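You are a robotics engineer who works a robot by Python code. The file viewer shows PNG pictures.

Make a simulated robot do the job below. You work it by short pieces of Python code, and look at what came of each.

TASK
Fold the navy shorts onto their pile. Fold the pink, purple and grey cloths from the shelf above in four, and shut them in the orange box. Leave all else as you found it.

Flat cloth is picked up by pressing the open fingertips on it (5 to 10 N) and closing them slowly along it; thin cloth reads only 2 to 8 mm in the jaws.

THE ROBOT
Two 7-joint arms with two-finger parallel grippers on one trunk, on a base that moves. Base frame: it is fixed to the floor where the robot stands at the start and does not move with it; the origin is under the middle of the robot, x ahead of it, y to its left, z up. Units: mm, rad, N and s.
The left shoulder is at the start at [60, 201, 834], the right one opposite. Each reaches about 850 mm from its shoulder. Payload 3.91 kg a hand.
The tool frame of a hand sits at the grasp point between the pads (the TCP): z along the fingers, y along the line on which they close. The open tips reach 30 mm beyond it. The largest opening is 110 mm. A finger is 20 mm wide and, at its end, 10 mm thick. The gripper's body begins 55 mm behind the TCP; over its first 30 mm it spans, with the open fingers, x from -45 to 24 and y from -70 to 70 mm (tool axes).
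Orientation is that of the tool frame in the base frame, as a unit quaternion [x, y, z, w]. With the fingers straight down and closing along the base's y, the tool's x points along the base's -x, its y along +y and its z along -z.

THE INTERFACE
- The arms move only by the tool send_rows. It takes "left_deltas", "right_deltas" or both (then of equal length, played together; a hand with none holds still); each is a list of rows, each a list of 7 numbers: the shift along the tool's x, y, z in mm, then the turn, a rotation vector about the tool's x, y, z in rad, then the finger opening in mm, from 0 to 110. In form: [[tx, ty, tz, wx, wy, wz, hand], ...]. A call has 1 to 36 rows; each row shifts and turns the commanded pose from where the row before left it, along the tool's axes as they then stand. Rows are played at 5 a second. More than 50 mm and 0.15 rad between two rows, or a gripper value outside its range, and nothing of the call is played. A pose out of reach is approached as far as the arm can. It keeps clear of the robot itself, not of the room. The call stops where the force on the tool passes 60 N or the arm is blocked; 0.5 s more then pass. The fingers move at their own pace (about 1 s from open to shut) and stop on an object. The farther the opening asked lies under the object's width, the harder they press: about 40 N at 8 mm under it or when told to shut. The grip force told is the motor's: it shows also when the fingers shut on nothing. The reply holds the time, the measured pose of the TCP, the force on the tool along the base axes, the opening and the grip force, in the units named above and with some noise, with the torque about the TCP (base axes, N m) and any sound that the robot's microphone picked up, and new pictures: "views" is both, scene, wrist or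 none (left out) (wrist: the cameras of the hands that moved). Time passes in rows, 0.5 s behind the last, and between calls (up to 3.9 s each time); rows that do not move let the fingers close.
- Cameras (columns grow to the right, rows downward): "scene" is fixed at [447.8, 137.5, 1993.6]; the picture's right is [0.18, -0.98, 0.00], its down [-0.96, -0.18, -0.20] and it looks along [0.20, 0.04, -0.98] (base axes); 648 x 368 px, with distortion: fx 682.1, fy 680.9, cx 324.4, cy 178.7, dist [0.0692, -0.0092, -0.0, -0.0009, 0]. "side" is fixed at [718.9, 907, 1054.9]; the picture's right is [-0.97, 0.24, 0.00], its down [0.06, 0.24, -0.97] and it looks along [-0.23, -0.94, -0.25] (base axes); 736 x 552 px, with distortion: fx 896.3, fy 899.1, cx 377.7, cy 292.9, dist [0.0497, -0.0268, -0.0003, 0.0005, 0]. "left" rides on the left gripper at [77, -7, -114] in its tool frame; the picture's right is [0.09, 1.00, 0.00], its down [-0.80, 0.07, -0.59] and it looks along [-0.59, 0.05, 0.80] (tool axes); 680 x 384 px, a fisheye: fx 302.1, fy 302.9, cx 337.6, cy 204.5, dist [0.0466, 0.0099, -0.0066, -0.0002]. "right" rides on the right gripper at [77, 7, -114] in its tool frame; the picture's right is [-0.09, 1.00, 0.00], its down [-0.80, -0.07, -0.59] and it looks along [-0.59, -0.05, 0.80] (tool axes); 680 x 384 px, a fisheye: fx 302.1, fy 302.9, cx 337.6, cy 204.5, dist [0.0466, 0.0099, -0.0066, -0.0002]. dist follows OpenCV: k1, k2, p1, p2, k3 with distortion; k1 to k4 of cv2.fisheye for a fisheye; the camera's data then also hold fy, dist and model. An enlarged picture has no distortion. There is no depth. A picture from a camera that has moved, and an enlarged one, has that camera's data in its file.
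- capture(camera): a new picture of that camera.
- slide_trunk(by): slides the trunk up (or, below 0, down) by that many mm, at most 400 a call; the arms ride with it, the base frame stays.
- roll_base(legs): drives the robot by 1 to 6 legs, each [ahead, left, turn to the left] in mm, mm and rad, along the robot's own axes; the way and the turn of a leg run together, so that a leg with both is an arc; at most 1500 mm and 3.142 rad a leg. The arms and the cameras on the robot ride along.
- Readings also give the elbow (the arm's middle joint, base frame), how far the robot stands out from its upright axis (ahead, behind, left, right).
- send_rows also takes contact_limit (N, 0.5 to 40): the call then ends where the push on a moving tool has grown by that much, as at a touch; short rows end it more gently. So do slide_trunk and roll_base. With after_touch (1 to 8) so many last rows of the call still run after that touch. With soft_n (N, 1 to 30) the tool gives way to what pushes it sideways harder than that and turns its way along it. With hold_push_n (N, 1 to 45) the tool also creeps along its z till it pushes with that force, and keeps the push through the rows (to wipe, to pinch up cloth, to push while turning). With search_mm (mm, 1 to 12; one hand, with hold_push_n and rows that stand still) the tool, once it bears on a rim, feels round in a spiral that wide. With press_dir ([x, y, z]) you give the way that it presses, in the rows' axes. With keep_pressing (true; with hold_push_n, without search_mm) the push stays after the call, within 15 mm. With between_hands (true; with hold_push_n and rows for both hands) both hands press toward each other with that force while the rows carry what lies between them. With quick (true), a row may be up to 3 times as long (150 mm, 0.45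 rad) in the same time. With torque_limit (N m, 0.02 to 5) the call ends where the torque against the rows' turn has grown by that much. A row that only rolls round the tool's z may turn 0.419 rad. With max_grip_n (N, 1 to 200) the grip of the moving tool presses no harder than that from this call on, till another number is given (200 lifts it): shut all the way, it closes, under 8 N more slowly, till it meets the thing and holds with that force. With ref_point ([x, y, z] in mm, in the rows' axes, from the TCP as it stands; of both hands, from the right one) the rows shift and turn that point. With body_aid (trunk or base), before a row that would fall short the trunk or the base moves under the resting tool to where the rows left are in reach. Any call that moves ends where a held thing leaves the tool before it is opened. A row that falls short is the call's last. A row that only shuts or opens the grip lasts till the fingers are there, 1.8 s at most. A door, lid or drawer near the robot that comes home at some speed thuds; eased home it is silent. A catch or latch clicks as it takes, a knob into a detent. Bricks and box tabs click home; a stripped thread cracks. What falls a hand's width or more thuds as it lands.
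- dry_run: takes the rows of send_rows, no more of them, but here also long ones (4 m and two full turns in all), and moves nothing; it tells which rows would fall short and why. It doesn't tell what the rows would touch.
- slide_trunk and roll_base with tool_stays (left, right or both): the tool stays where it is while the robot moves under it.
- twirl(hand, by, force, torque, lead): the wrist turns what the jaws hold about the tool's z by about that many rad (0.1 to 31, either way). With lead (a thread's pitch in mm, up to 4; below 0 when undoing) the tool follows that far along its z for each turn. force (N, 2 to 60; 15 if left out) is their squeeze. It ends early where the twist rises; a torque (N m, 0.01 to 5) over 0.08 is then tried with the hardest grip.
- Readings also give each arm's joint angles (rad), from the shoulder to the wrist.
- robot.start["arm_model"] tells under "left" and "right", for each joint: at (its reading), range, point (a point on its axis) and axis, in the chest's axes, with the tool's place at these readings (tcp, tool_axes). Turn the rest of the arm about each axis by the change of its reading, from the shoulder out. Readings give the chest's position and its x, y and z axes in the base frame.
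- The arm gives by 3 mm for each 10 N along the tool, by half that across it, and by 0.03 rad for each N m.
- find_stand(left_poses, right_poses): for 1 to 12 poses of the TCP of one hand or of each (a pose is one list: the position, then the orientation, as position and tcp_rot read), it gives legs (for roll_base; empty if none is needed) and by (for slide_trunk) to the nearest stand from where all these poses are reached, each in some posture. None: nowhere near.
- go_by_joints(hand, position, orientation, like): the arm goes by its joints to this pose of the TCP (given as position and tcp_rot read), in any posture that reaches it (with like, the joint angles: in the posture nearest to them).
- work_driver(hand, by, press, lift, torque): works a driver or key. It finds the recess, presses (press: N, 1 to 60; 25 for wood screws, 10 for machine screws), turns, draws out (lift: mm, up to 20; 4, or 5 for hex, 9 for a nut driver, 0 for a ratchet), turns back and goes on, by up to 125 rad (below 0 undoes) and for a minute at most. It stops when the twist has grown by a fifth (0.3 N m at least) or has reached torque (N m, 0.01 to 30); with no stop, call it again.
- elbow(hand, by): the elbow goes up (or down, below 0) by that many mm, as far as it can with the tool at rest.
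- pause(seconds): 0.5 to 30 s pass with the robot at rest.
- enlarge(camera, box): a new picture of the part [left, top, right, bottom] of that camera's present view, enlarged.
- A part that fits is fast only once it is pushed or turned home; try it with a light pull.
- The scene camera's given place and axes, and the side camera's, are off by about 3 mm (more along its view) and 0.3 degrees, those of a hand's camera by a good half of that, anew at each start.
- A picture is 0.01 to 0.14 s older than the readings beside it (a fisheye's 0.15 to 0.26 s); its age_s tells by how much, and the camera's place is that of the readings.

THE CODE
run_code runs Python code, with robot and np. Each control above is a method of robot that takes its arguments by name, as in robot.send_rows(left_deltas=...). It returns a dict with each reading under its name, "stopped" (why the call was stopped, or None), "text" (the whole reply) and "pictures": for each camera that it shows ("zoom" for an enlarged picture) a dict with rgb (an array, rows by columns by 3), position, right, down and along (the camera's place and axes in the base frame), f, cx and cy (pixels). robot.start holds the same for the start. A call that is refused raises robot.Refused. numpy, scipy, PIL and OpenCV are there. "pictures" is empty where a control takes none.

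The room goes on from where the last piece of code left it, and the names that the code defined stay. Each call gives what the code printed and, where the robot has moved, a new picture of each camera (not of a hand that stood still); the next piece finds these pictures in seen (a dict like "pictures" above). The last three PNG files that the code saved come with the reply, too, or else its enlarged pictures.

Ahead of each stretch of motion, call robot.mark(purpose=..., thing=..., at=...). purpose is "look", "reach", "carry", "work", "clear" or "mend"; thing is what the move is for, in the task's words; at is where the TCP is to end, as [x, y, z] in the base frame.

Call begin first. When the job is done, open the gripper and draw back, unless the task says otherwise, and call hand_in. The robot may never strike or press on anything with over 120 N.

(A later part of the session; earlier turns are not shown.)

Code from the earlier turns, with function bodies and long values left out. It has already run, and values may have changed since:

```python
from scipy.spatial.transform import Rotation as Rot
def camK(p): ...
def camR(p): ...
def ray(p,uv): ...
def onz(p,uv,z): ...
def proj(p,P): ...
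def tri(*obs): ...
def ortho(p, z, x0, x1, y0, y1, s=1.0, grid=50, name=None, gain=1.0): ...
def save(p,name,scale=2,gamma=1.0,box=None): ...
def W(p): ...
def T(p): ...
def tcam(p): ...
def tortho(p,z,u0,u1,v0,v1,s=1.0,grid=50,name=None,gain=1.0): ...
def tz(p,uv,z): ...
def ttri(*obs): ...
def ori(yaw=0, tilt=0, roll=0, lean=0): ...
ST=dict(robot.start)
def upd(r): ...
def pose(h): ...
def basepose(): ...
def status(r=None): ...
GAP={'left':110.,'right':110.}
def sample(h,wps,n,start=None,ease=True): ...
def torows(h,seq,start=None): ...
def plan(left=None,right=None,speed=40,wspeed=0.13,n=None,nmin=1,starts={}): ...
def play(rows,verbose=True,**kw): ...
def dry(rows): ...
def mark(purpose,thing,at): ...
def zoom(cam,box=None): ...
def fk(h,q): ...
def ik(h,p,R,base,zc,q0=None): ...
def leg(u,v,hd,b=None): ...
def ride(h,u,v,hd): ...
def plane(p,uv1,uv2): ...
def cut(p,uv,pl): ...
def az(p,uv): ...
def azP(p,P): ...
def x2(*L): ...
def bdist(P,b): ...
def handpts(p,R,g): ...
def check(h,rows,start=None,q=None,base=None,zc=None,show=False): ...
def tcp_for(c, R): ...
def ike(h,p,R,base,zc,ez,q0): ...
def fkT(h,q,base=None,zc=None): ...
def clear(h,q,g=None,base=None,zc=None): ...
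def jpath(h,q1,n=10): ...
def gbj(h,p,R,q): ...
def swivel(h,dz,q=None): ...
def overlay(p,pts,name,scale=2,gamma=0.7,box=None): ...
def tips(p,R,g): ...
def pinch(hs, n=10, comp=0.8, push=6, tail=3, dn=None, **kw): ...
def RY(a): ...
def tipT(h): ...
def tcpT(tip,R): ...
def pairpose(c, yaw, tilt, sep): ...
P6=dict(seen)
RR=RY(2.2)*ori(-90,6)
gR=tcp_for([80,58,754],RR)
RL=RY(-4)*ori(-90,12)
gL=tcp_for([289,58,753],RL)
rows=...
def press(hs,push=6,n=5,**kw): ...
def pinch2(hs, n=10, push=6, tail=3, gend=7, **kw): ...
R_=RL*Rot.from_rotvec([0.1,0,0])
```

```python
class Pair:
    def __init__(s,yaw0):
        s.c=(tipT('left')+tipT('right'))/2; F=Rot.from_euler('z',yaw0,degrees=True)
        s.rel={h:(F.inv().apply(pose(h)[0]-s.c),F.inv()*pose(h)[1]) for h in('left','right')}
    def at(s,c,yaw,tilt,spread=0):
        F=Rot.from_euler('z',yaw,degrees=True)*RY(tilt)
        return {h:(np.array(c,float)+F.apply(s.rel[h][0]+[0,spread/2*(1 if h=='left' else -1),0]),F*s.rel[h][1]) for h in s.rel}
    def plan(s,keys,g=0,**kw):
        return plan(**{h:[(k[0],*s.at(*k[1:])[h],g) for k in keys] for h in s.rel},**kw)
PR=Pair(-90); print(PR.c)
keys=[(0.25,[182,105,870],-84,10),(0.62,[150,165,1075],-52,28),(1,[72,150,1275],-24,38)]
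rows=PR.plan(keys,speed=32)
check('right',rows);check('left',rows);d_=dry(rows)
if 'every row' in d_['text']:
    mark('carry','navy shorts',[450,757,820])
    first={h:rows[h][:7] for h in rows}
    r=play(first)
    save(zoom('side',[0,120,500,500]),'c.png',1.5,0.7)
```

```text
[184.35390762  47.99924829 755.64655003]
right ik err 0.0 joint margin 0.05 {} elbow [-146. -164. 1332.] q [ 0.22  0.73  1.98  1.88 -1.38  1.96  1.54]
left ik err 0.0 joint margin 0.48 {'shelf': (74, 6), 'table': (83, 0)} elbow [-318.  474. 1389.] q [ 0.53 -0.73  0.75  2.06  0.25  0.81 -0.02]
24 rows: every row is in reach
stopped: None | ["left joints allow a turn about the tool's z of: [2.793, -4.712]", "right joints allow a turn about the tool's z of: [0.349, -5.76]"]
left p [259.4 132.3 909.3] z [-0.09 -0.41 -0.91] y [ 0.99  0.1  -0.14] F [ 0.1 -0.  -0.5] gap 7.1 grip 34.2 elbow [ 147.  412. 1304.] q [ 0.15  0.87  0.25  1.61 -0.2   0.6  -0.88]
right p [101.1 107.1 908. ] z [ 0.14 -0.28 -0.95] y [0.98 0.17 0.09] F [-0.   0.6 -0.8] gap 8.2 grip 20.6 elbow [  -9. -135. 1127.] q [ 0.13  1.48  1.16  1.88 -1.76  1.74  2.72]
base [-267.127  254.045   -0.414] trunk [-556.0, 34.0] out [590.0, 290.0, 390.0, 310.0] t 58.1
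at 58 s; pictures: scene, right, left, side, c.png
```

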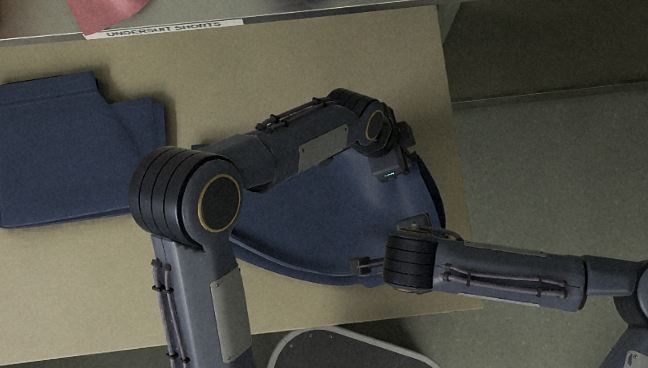

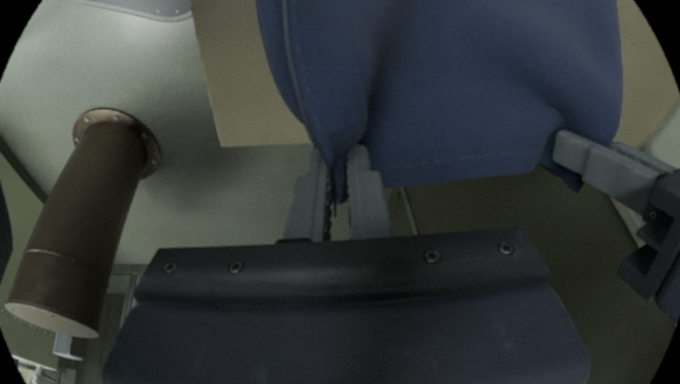

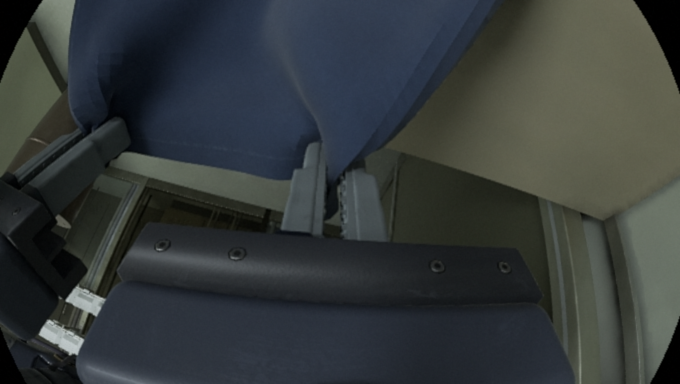

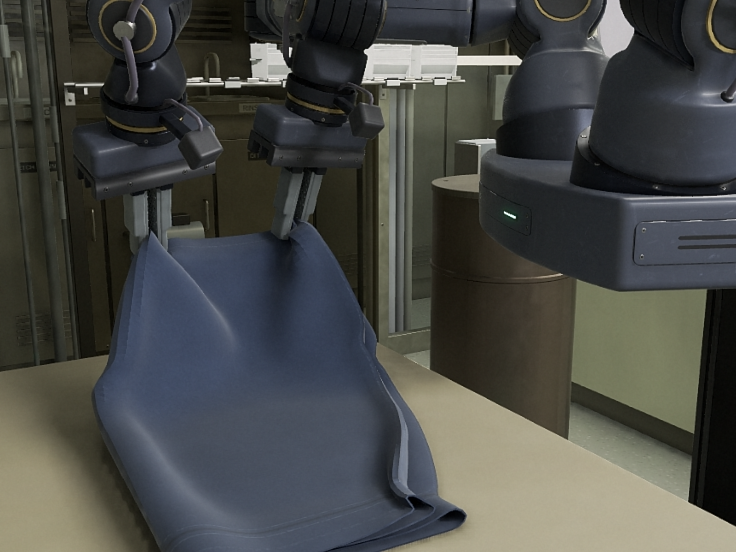

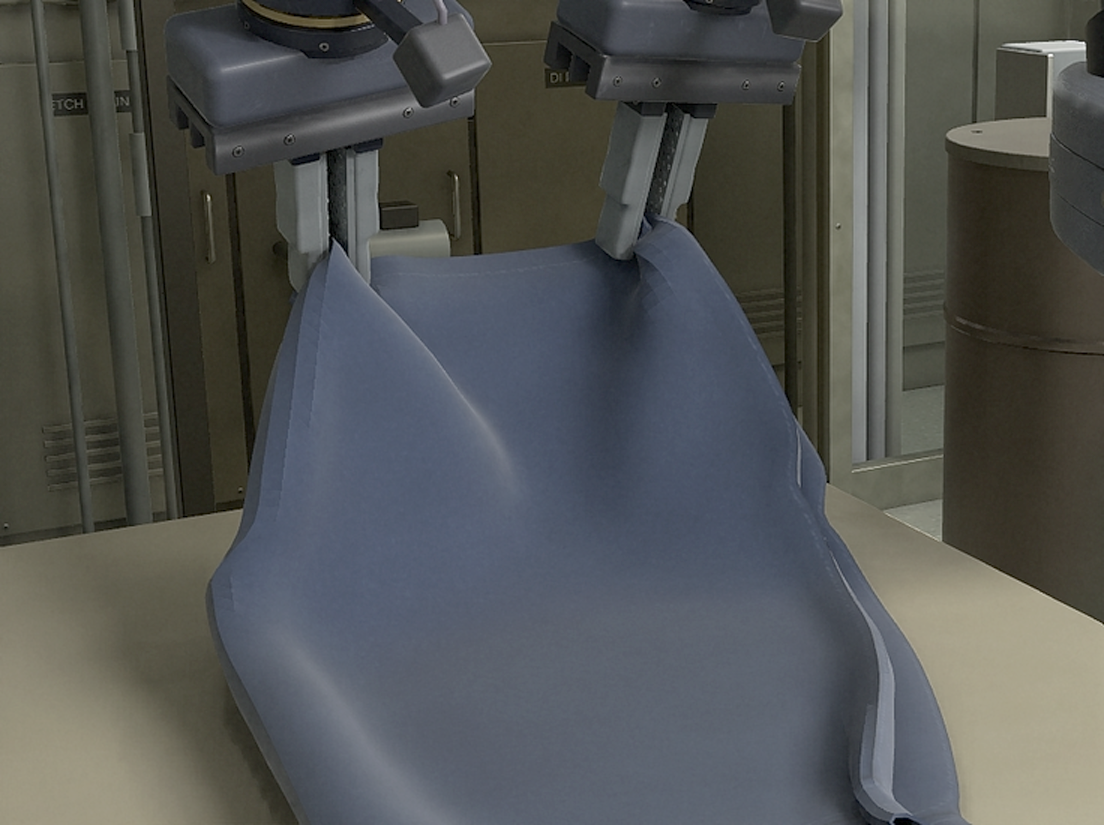

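```python
rest={h:rows[h][7:] for h in rows}
r=play(rest)
print(tipT('left').round(0),tipT('right').round(0))
```

```text
stopped: None | ["left joints allow a turn about the tool's z of: [3.84, -1.396]", "right joints allow a turn about the tool's z of: [1.571, -4.538]"]
left p [  83.2  232.9 1292.8] z [ 0.63 -0.45 -0.64] y [ 0.5   0.86 -0.11] F [-0.  -0.1 -1.7] gap 6.5 grip 31.9 elbow [-317.  476. 1388.] q [ 0.52 -0.73  0.75  2.06  0.24  0.81 -0.01]
right p [  18.7   83.4 1292.2] z [ 0.67 -0.2  -0.72] y [0.36 0.93 0.07] F [-0.4  0.5 -1.5] gap 7.1 grip 15.6 elbow [-223. -160. 1371.] q [ 0.39  0.49  1.92  1.9  -1.22  1.7   1.48]
base [-267.127  254.045   -0.414] trunk [-556.0, 34.0] out [360.0, 290.0, 300.0, 430.0] t 62.0
[ 102.  219. 1274.] [  39.   77. 1271.]
at 62 s; pictures: scene, right, left, side
```

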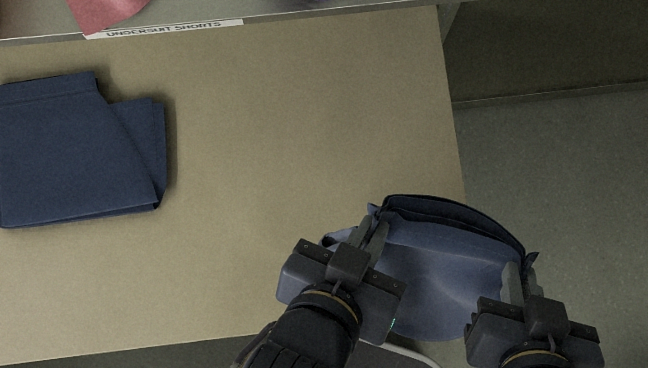

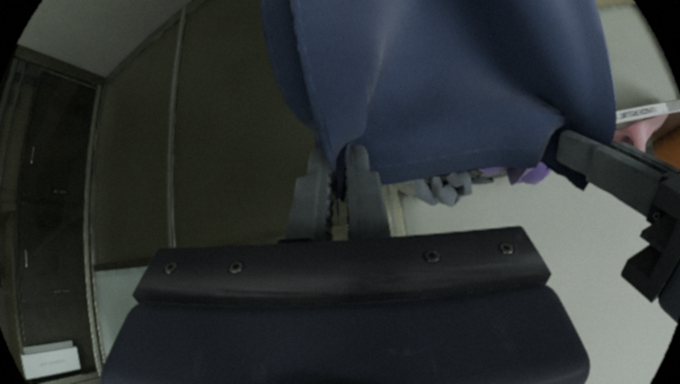

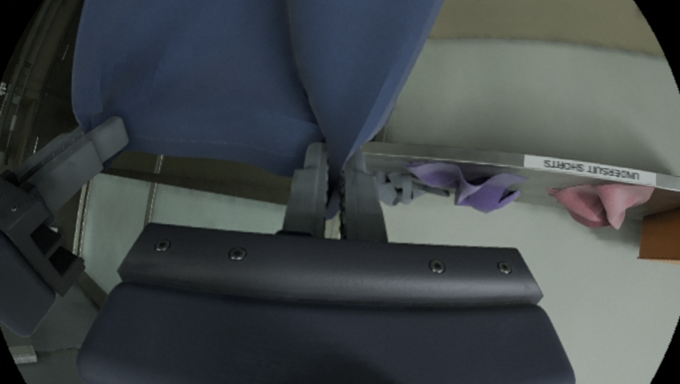

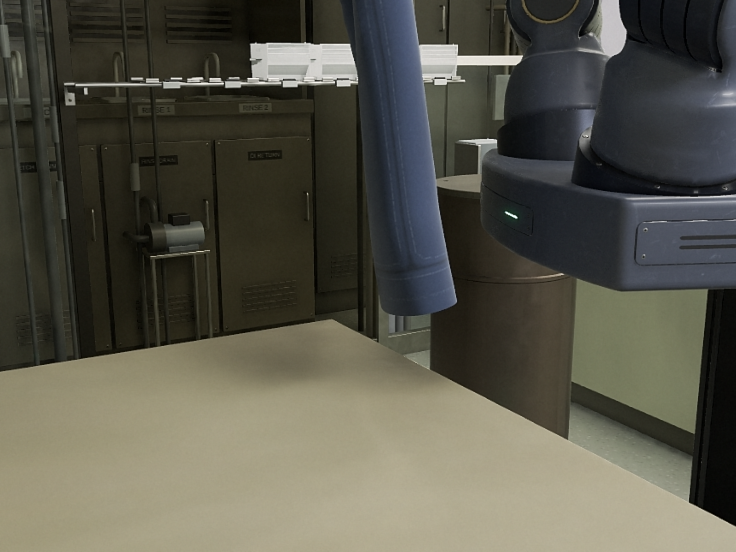

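```python
P7=dict(seen)
z7a=zoom('left',[365,130,540,240]); z7b=zoom('left',[530,140,680,270])
mark('carry','navy shorts',[450,757,820])
L=leg(-320,630,0); print(L)
r=upd(robot.roll_base(legs=[L])); status(r)
print(tipT('left').round(0),tipT('right').round(0))
save(z7a['rgb'][::-1,::-1],'a.png',1,0.8); save(z7b['rgb'][::-1,::-1],'b.png',1,0.8)
```

```text
[-129.84636214706106, 359.6517194631517, 0.4135]
stopped: None | []
left p [   8.3  754.8 1292.8] z [ 0.75 -0.16 -0.64] y [ 0.12  0.99 -0.11] F [ 0.1 -0.  -1.3] gap 6.1 grip 31.1 elbow [-456.  816. 1388.] q [ 0.52 -0.73  0.75  2.06  0.24  0.81 -0.02]
right p [   9.1  591.9 1292.4] z [ 0.69  0.09 -0.72] y [-0.05  1.    0.07] F [-0.6  0.4 -1.5] gap 6.8 grip 14.5 elbow [-113.  271. 1370.] q [ 0.4   0.5   1.93  1.9  -1.22  1.69  1.47]
base [-3.21858e+02  6.33610e+02  1.00000e-03] trunk [-556.0, 34.0] out [360.0, 290.0, 300.0, 430.0] t 69.0
[  31.  750. 1274.] [  30.  594. 1271.]
at 69 s; pictures: scene, right, left, side, a.png, b.png
```

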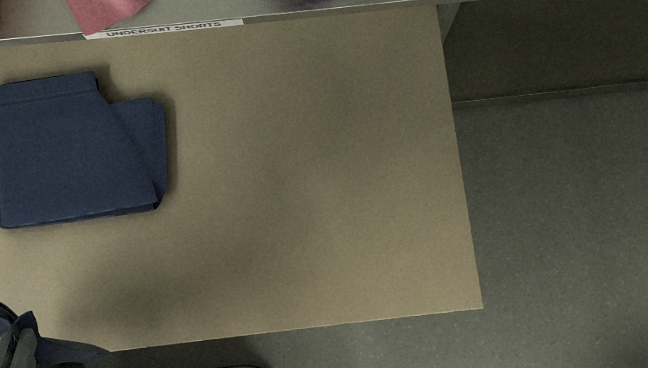

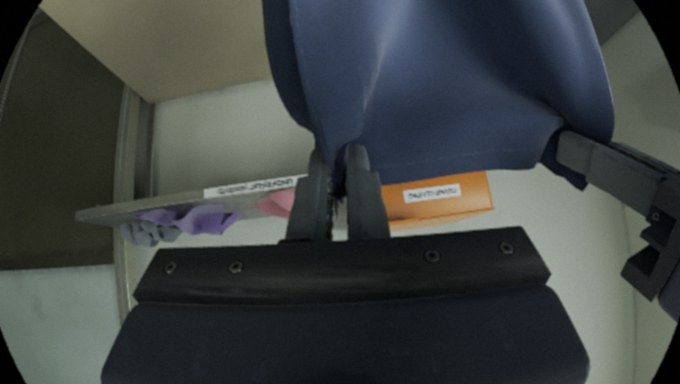

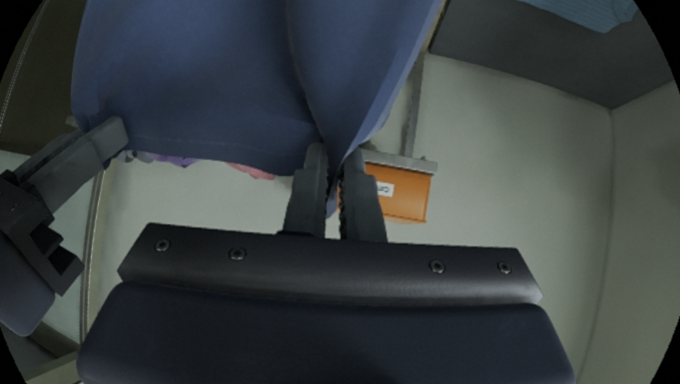

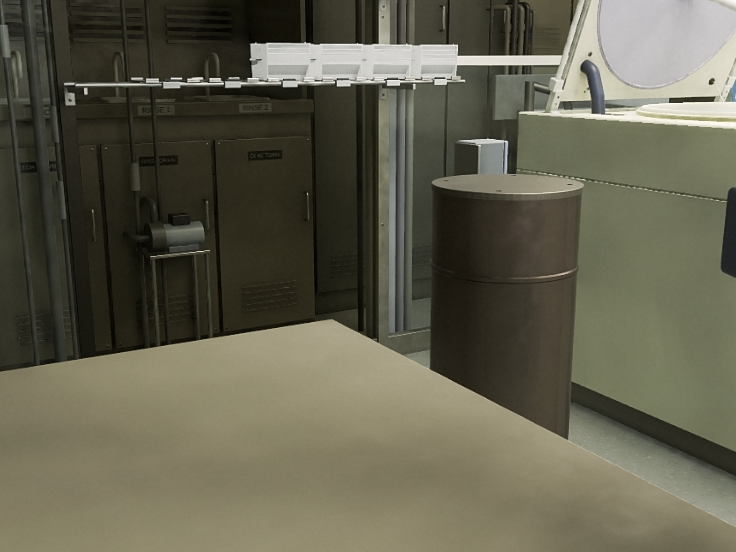

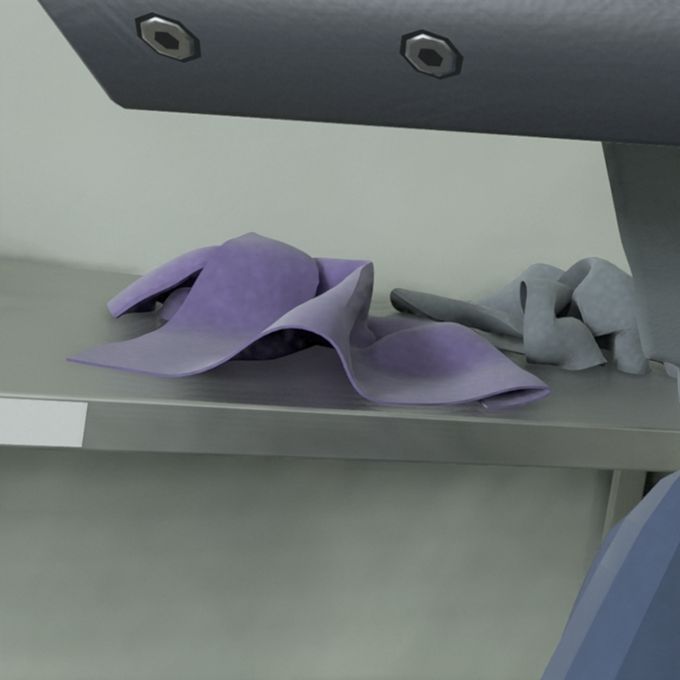

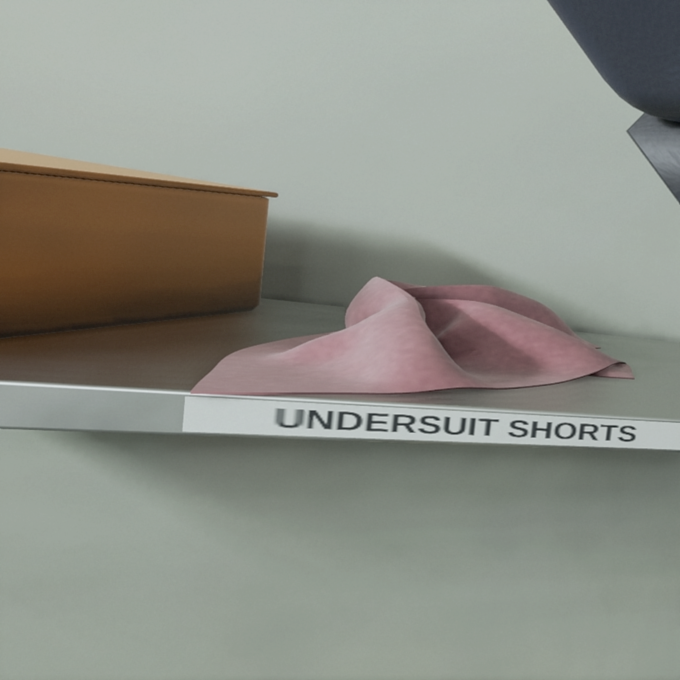

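```python
P8=dict(seen)
z8r=zoom('right',[0,130,330,260]); z8box=zoom('right',[370,150,510,240])
za=zoom('left',[200,0,480,30]); zb_=zoom('right',[200,0,480,30])
sd=tcam(P7['side']); n=np.array([np.sin(np.radians(24)),np.cos(np.radians(24)),0]); f_=np.array([np.cos(np.radians(24)),-np.sin(np.radians(24)),0]); c0=np.array([70,148,0])
for uv in [(381,310),(456,303),(418,314),(341,0),(413,0)]:
    X=cut(P7['side'],[uv],(n,n@c0+150))[0]; print(uv,X,(X-c0)@f_)
save(za,'a.png',1,0.7); save(zb_,'b.png',1,0.7); save(z8box['rgb'][::-1,::-1],'c.png',1,0.8)
```

```text
(381, 310) [109. 295. 846.] -24.162013684081195
(456, 303) [ 48. 322. 850.] -90.87017596332646
(418, 314) [ 79. 308. 841.] -56.85595377334462
(341, 0) [ 138.  282. 1100.] 7.618380947539629
(413, 0) [  85.  305. 1101.] -50.15447109826162
at 73 s; pictures: a.png, b.png, c.png
```

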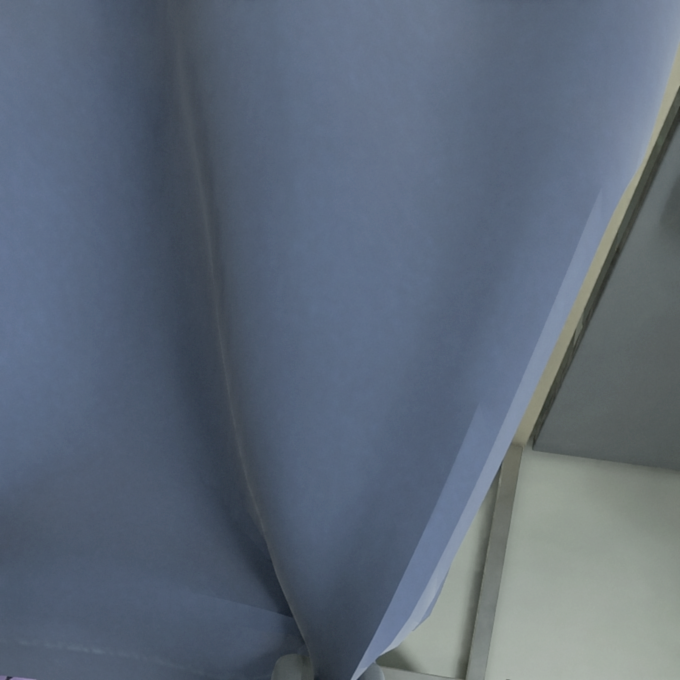

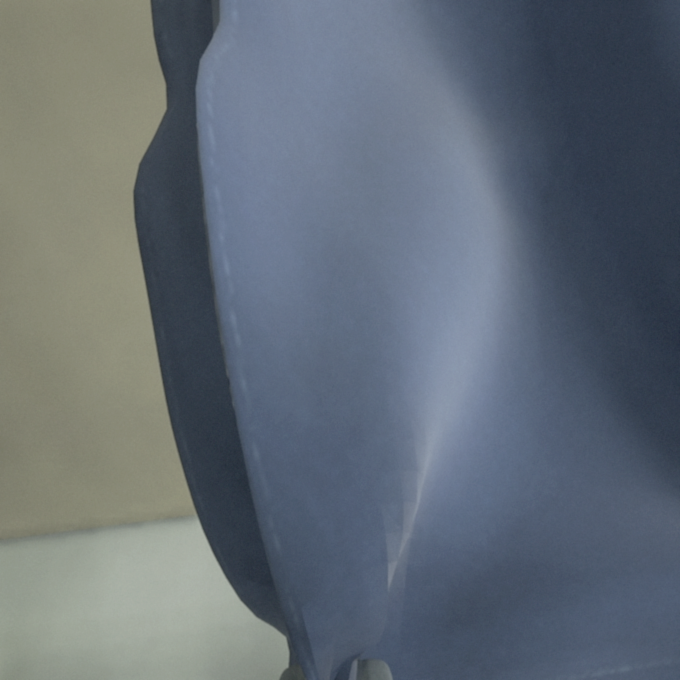

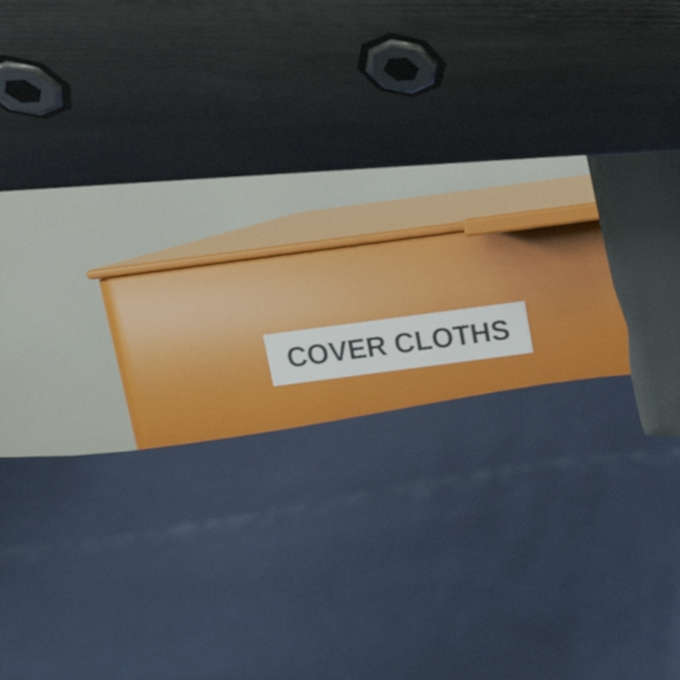

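```python
keys=[(0.15,[62,677,1195],0,40),(0.38,[162,680,1090],0,38),(0.6,[265,680,985],0,35),(0.82,[365,680,885],0,32),(1,[432,680,828],0,30)]
rows=PR.plan(keys,speed=30)
check('right',rows);check('left',rows);d_=dry(rows)
if 'every row' in d_['text']:
    mark('carry','navy shorts',[440,757,830])
    r=play(rows,max_grip_n=40)
    print(tipT('left').round(0),tipT('right').round(0))
    sc=zoom('scene',[0,40,330,368])
    tortho(sc,770,-60,560,440,920,1.6,name='a.png',gain=1.6)
```

```text
right ik err 0.0 joint margin 0.33 {} elbow [  70.  378. 1087.] q [ 0.18  1.59  0.99  0.9  -1.94  0.85  0.93]
left ik err 147.3 joint margin 0.05 {} elbow [ -66.  599. 1254.] q [ 2.2  -1.42  1.98  1.64 -1.1  -0.43  1.9 ]
25 rows: every row is in reach
stopped: None | ["left joints allow a turn about the tool's z of: [4.189, -2.618]", "right joints allow a turn about the tool's z of: [2.443, -4.014]"]
left p [413.1 762.3 851.1] z [ 0.66 -0.15 -0.73] y [ 0.09  0.99 -0.12] F [-0.4  0.  -0.1] gap 6.1 grip 31.0 elbow [  55.  938. 1172.] q [ 0.24  1.3   0.47  1.14 -1.75  0.37  1.15]
right p [415.6 600.8 852.6] z [ 0.59  0.08 -0.8 ] y [-0.05  1.    0.07] F [-0.9 -0.  -0.7] gap 6.8 grip 14.6 elbow [  72.  376. 1097.] q [ 0.17  1.56  0.95  0.93 -1.93  0.83  0.97]
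base [-3.21791e+02  6.33485e+02  1.00000e-03] trunk [-556.0, 34.0] out [760.0, 290.0, 390.0, 330.0] t 80.0
[433. 758. 829.] [433. 603. 828.]
at 80 s; pictures: scene, right, left, side, a.png
```

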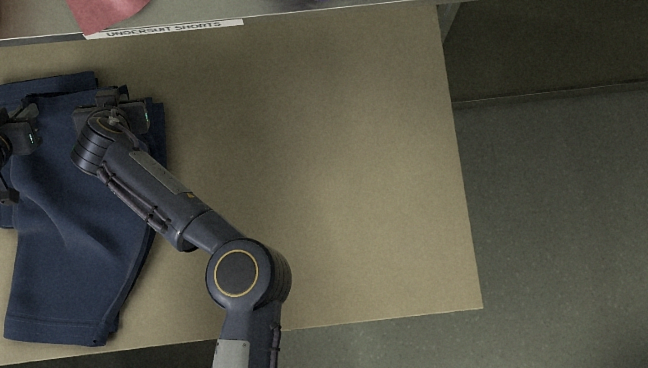

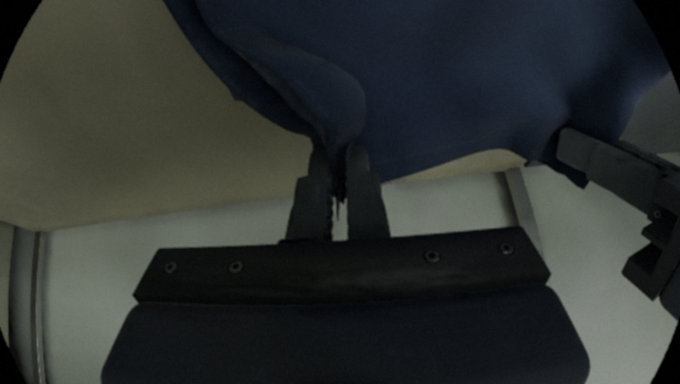

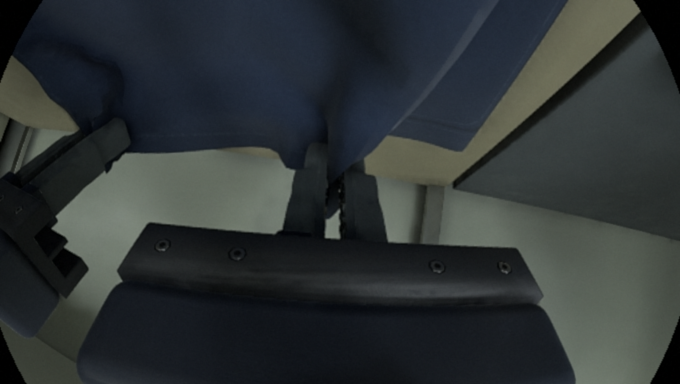

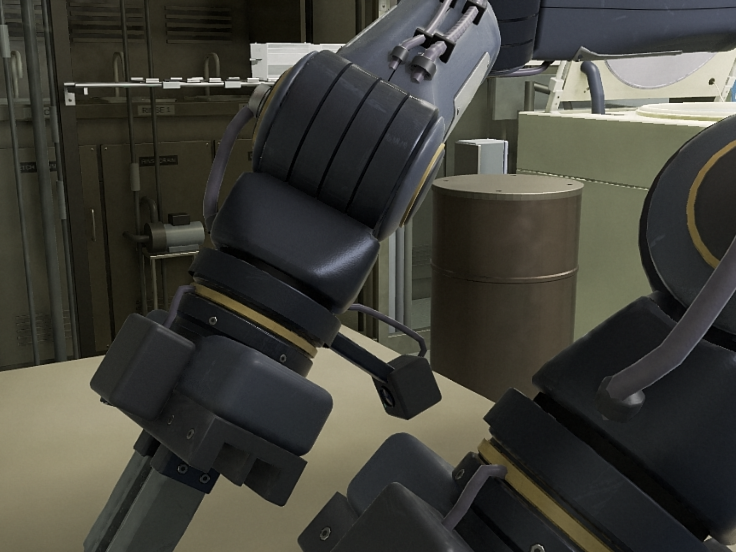

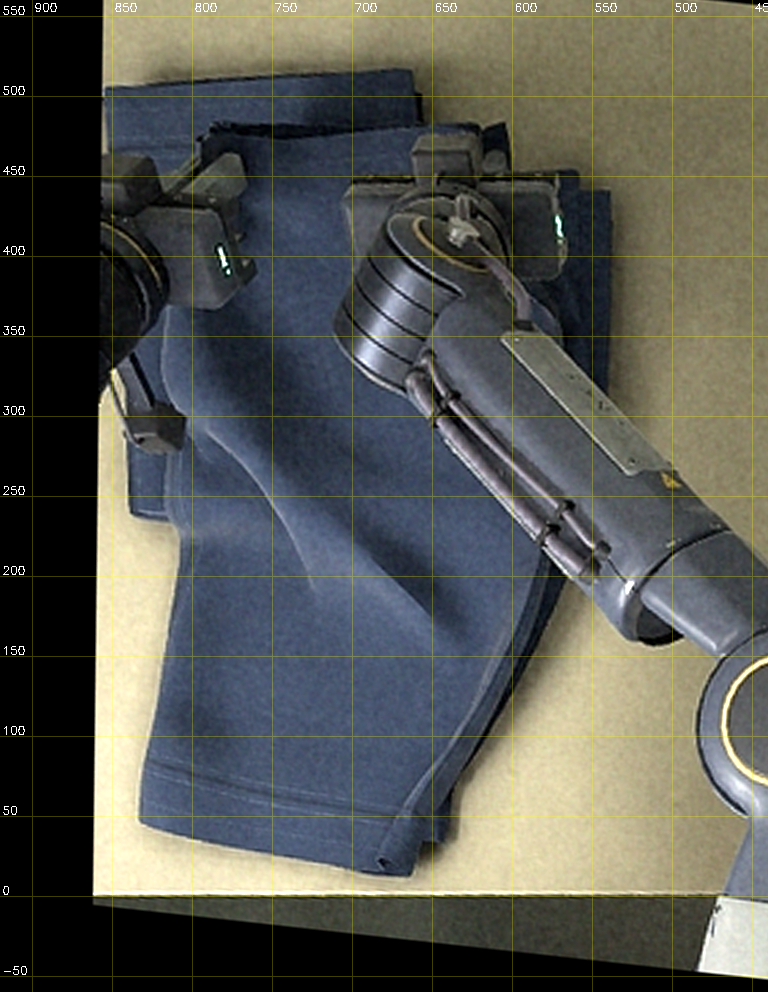

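```python
save(zoom('scene',[0,130,200,360]),'a.png',1.8,0.6)
save(zoom('left',[150,0,680,100]),'b.png',1.2,0.6)
save(zoom('right',[100,0,600,100]),'c.png',1.2,0.6)
```

```text
at 80 s; pictures: a.png, b.png, c.png
```

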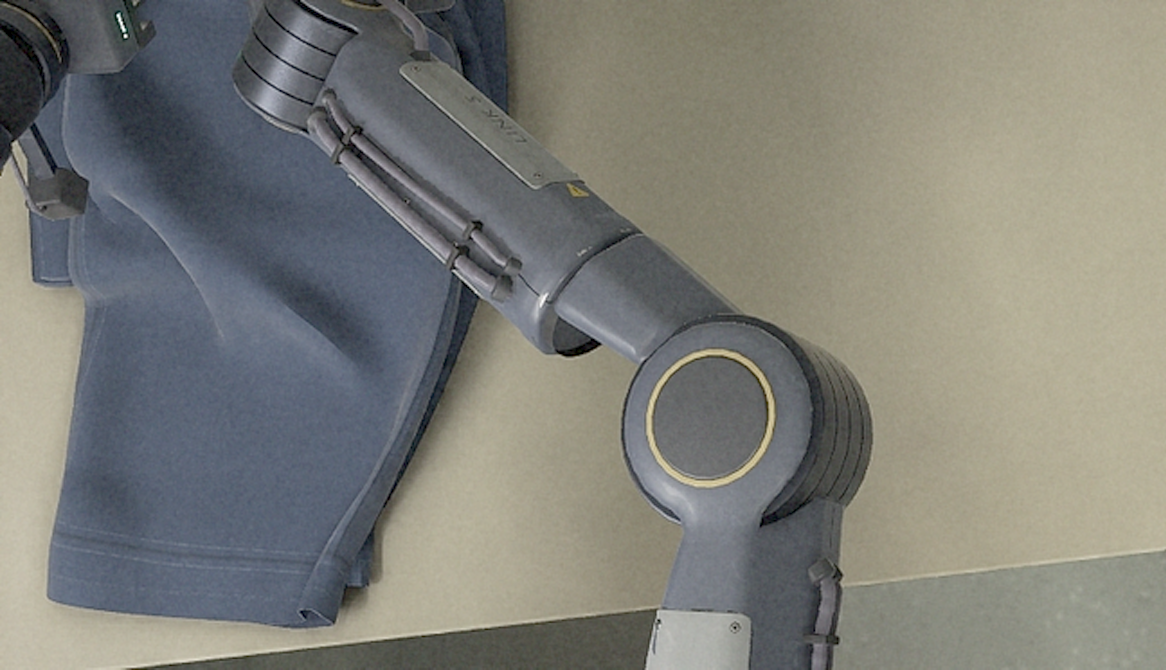

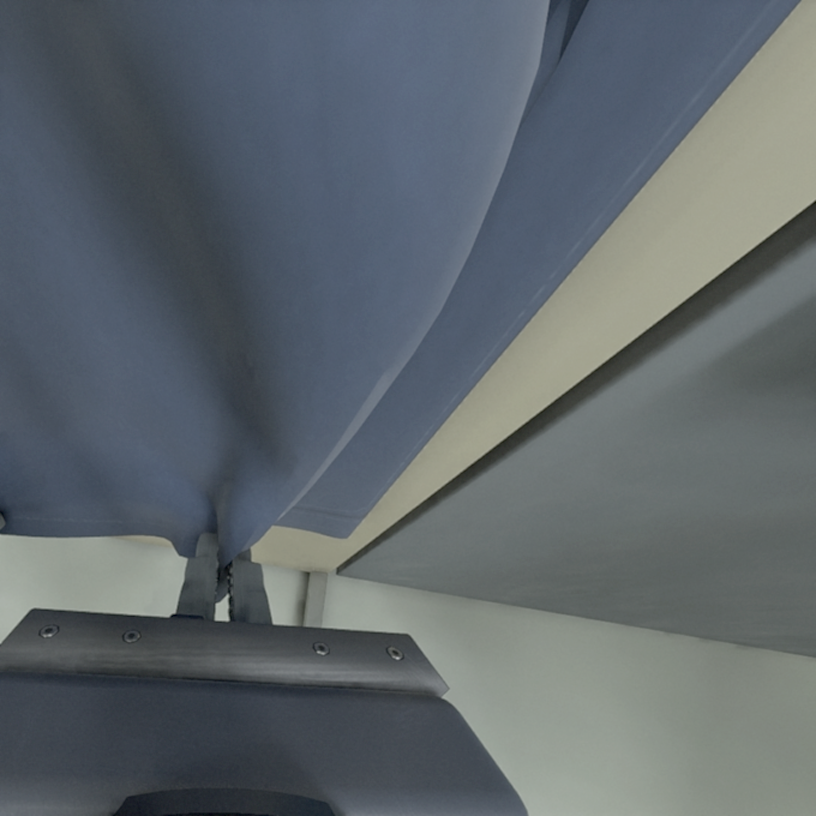

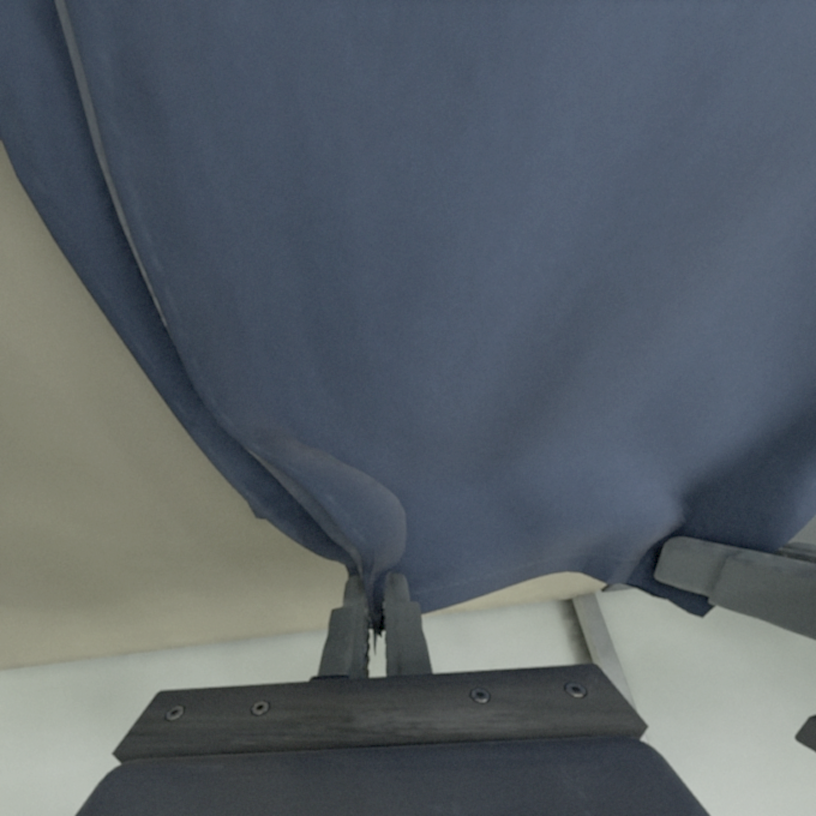

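```python
mark('clear','navy shorts',[400,790,900])
rows=PR.plan([(1,[449,681,810],0,28)],n=3)
A=PR.at([449,681,810],0,28)
GAP['left']=GAP['right']=0
st={h:A[h] for h in A}
for h in rows: rows[h].append([0,0,0,0,0,0,50])
GAP['left']=GAP['right']=50
B=PR.at([449,681,812],0,28,spread=130); C=PR.at([400,690,885],0,28,spread=150)
r2=plan(**{h:[(0.5,*B[h],60),(1,*C[h],60)] for h in A},speed=26,starts=st)
GAP['left']=GAP['right']=0
for h in rows: rows[h]+=r2[h]
check('right',rows);check('left',rows);d_=dry(rows)
if 'every row' in d_['text']:
    r=play(rows)
    sc=zoom('scene',[0,40,330,368])
    tortho(sc,770,-60,560,440,920,1.6,name='a.png',gain=1.6)
```

```text
right ik err 0.0 joint margin 0.41 {} elbow [  49.  303. 1135.] q [ 0.35  1.38  1.01  1.18 -1.84  0.92  0.93]
left ik err 0.0 joint margin 0.65 {} elbow [   9. 1011. 1210.] q [ 0.45  1.11  0.61  1.3  -1.51  0.42  0.8 ]
15 rows: every row is in reach
stopped: None | ["left joints allow a turn about the tool's z of: [3.84, -4.189]", "right joints allow a turn about the tool's z of: [2.618, -3.84]"]
left p [380.8 846.7 909.1] z [ 0.64 -0.15 -0.75] y [ 0.09  0.99 -0.12] F [0.1 0.1 0.2] gap 58.5 grip 0.1 elbow [   9. 1003. 1223.] q [ 0.42  1.06  0.54  1.33 -1.47  0.38  0.82]
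right p [383.7 535.6 908.4] z [ 0.56  0.09 -0.83] y [-0.05  1.    0.07] F [-0.4 -0.2 -0.5] gap 59.8 grip 0.0 elbow [  49.  302. 1138.] q [ 0.35  1.36  1.01  1.2  -1.83  0.92  0.93]
base [-3.21791e+02  6.33485e+02  1.00000e-03] trunk [-556.0, 34.0] out [730.0, 290.0, 450.0, 410.0] t 84.3
at 84 s; pictures: scene, right, left, side, a.png
```

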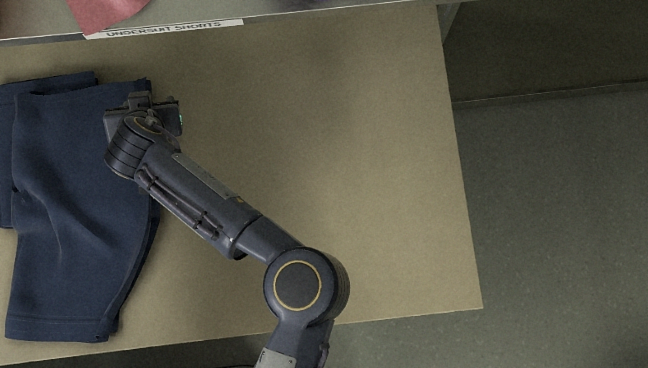

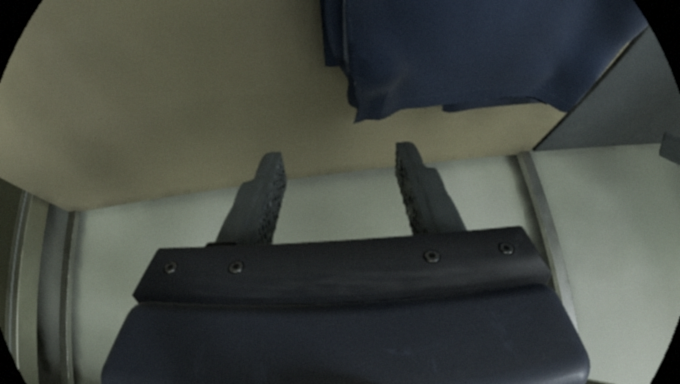

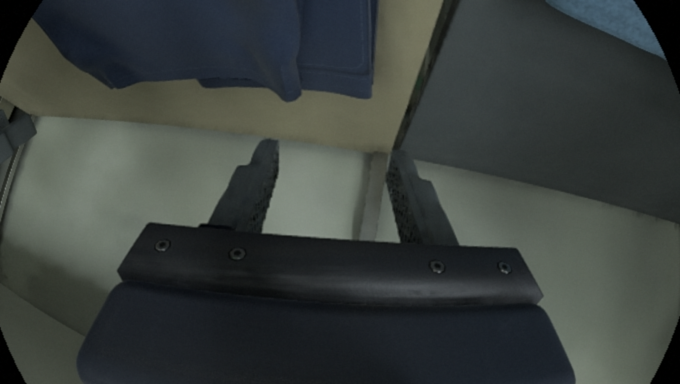

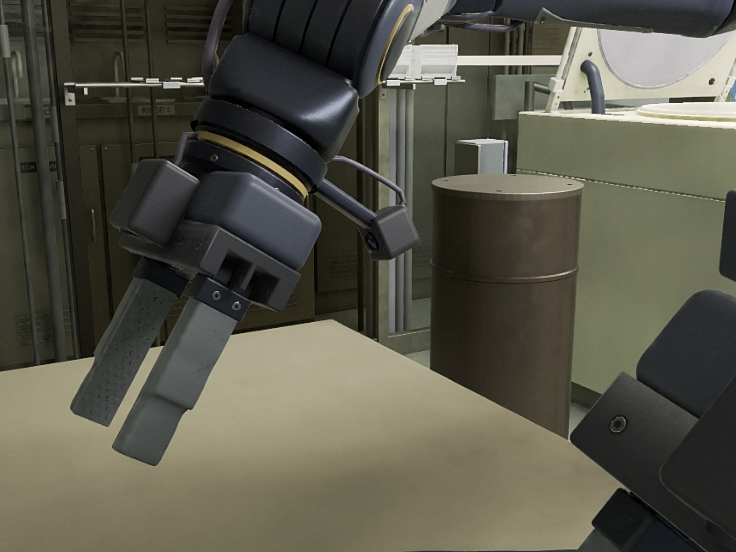

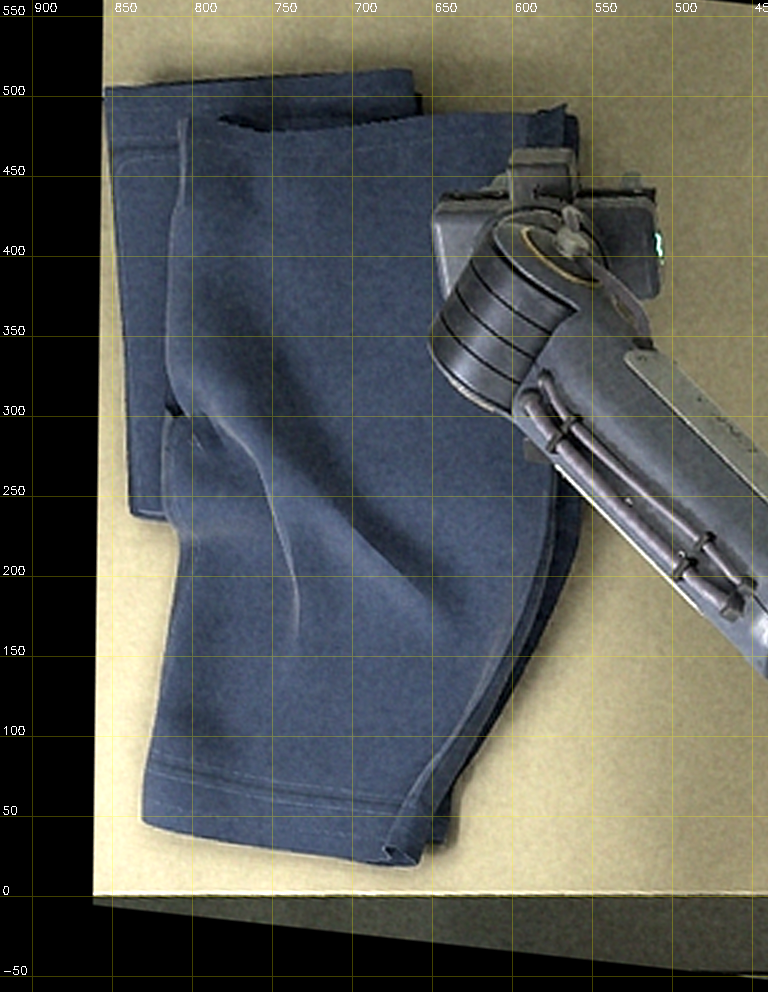

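```python
RL=RY(3)*ori(-99,15); RR=RY(3)*ori(81,15)
gL=tcp_for([66,808,753],RL); gR=tcp_for([46,690,753],RR)
rows=plan(left=[(0.5,[220,845,905],ori(-50,22),60),(1,gL+[0,5,50],RL,60)],right=[(0.5,[215,610,905],ori(40,20),60),(1,gR+[0,-5,50],RR,60)],speed=38,wspeed=0.14)
check('right',rows);check('left',rows);d_=dry(rows)
if 'every row' in d_['text']:
    mark('reach','navy shorts',gL)
    r=play(rows)
    P9={k:robot.capture(camera=k)['pictures'][k] for k in('left','right')}
    overlay(P9['right'],tips(gR,RR,60),'a.png',2.5,0.6,[100,0,600,260]) if 0 else None
    overlay(P9['right'],tips(gR,RR,60),'a.png',2,0.6,[60,0,640,260])
    overlay(P9['left'],tips(gL,RL,60),'b.png',2,0.6,[60,0,640,260])
```

```text
right ik err 0.0 joint margin 0.63 {} elbow [  62.  340. 1128.] q [ 0.24  1.43  0.91  1.97 -1.79  1.02  0.33]
left ik err 0.0 joint margin 0.59 {} elbow [ -66. 1095. 1199.] q [ 0.83  1.04  0.83  2.06 -1.39  0.78 -0.77]
15 rows: every row is in reach
stopped: None | ["left joints allow a turn about the tool's z of: [2.269, -5.934]", "right joints allow a turn about the tool's z of: [2.967, -3.316]"]
left p [ 63.8 811.4 836.1] z [ 0.01 -0.25 -0.97] y [ 0.99 -0.16  0.05] F [-0.   0.2  0.2] gap 58.5 grip 0.1 elbow [ -65. 1093. 1205.] q [ 0.82  1.02  0.82  2.07 -1.39  0.78 -0.76]
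right p [ 45.6 687.  834.5] z [ 0.09  0.26 -0.96] y [-0.99  0.16 -0.05] F [-0.1 -0.3 -0.2] gap 59.8 grip 0.1 elbow [  64.  338. 1126.] q [ 0.25  1.44  0.92  1.97 -1.81  1.02  0.34]
base [-3.21791e+02  6.33485e+02  1.00000e-03] trunk [-556.0, 34.0] out [440.0, 290.0, 540.0, 360.0] t 88.4
at 88 s; pictures: scene, right, left, side, a.png, b.png
```

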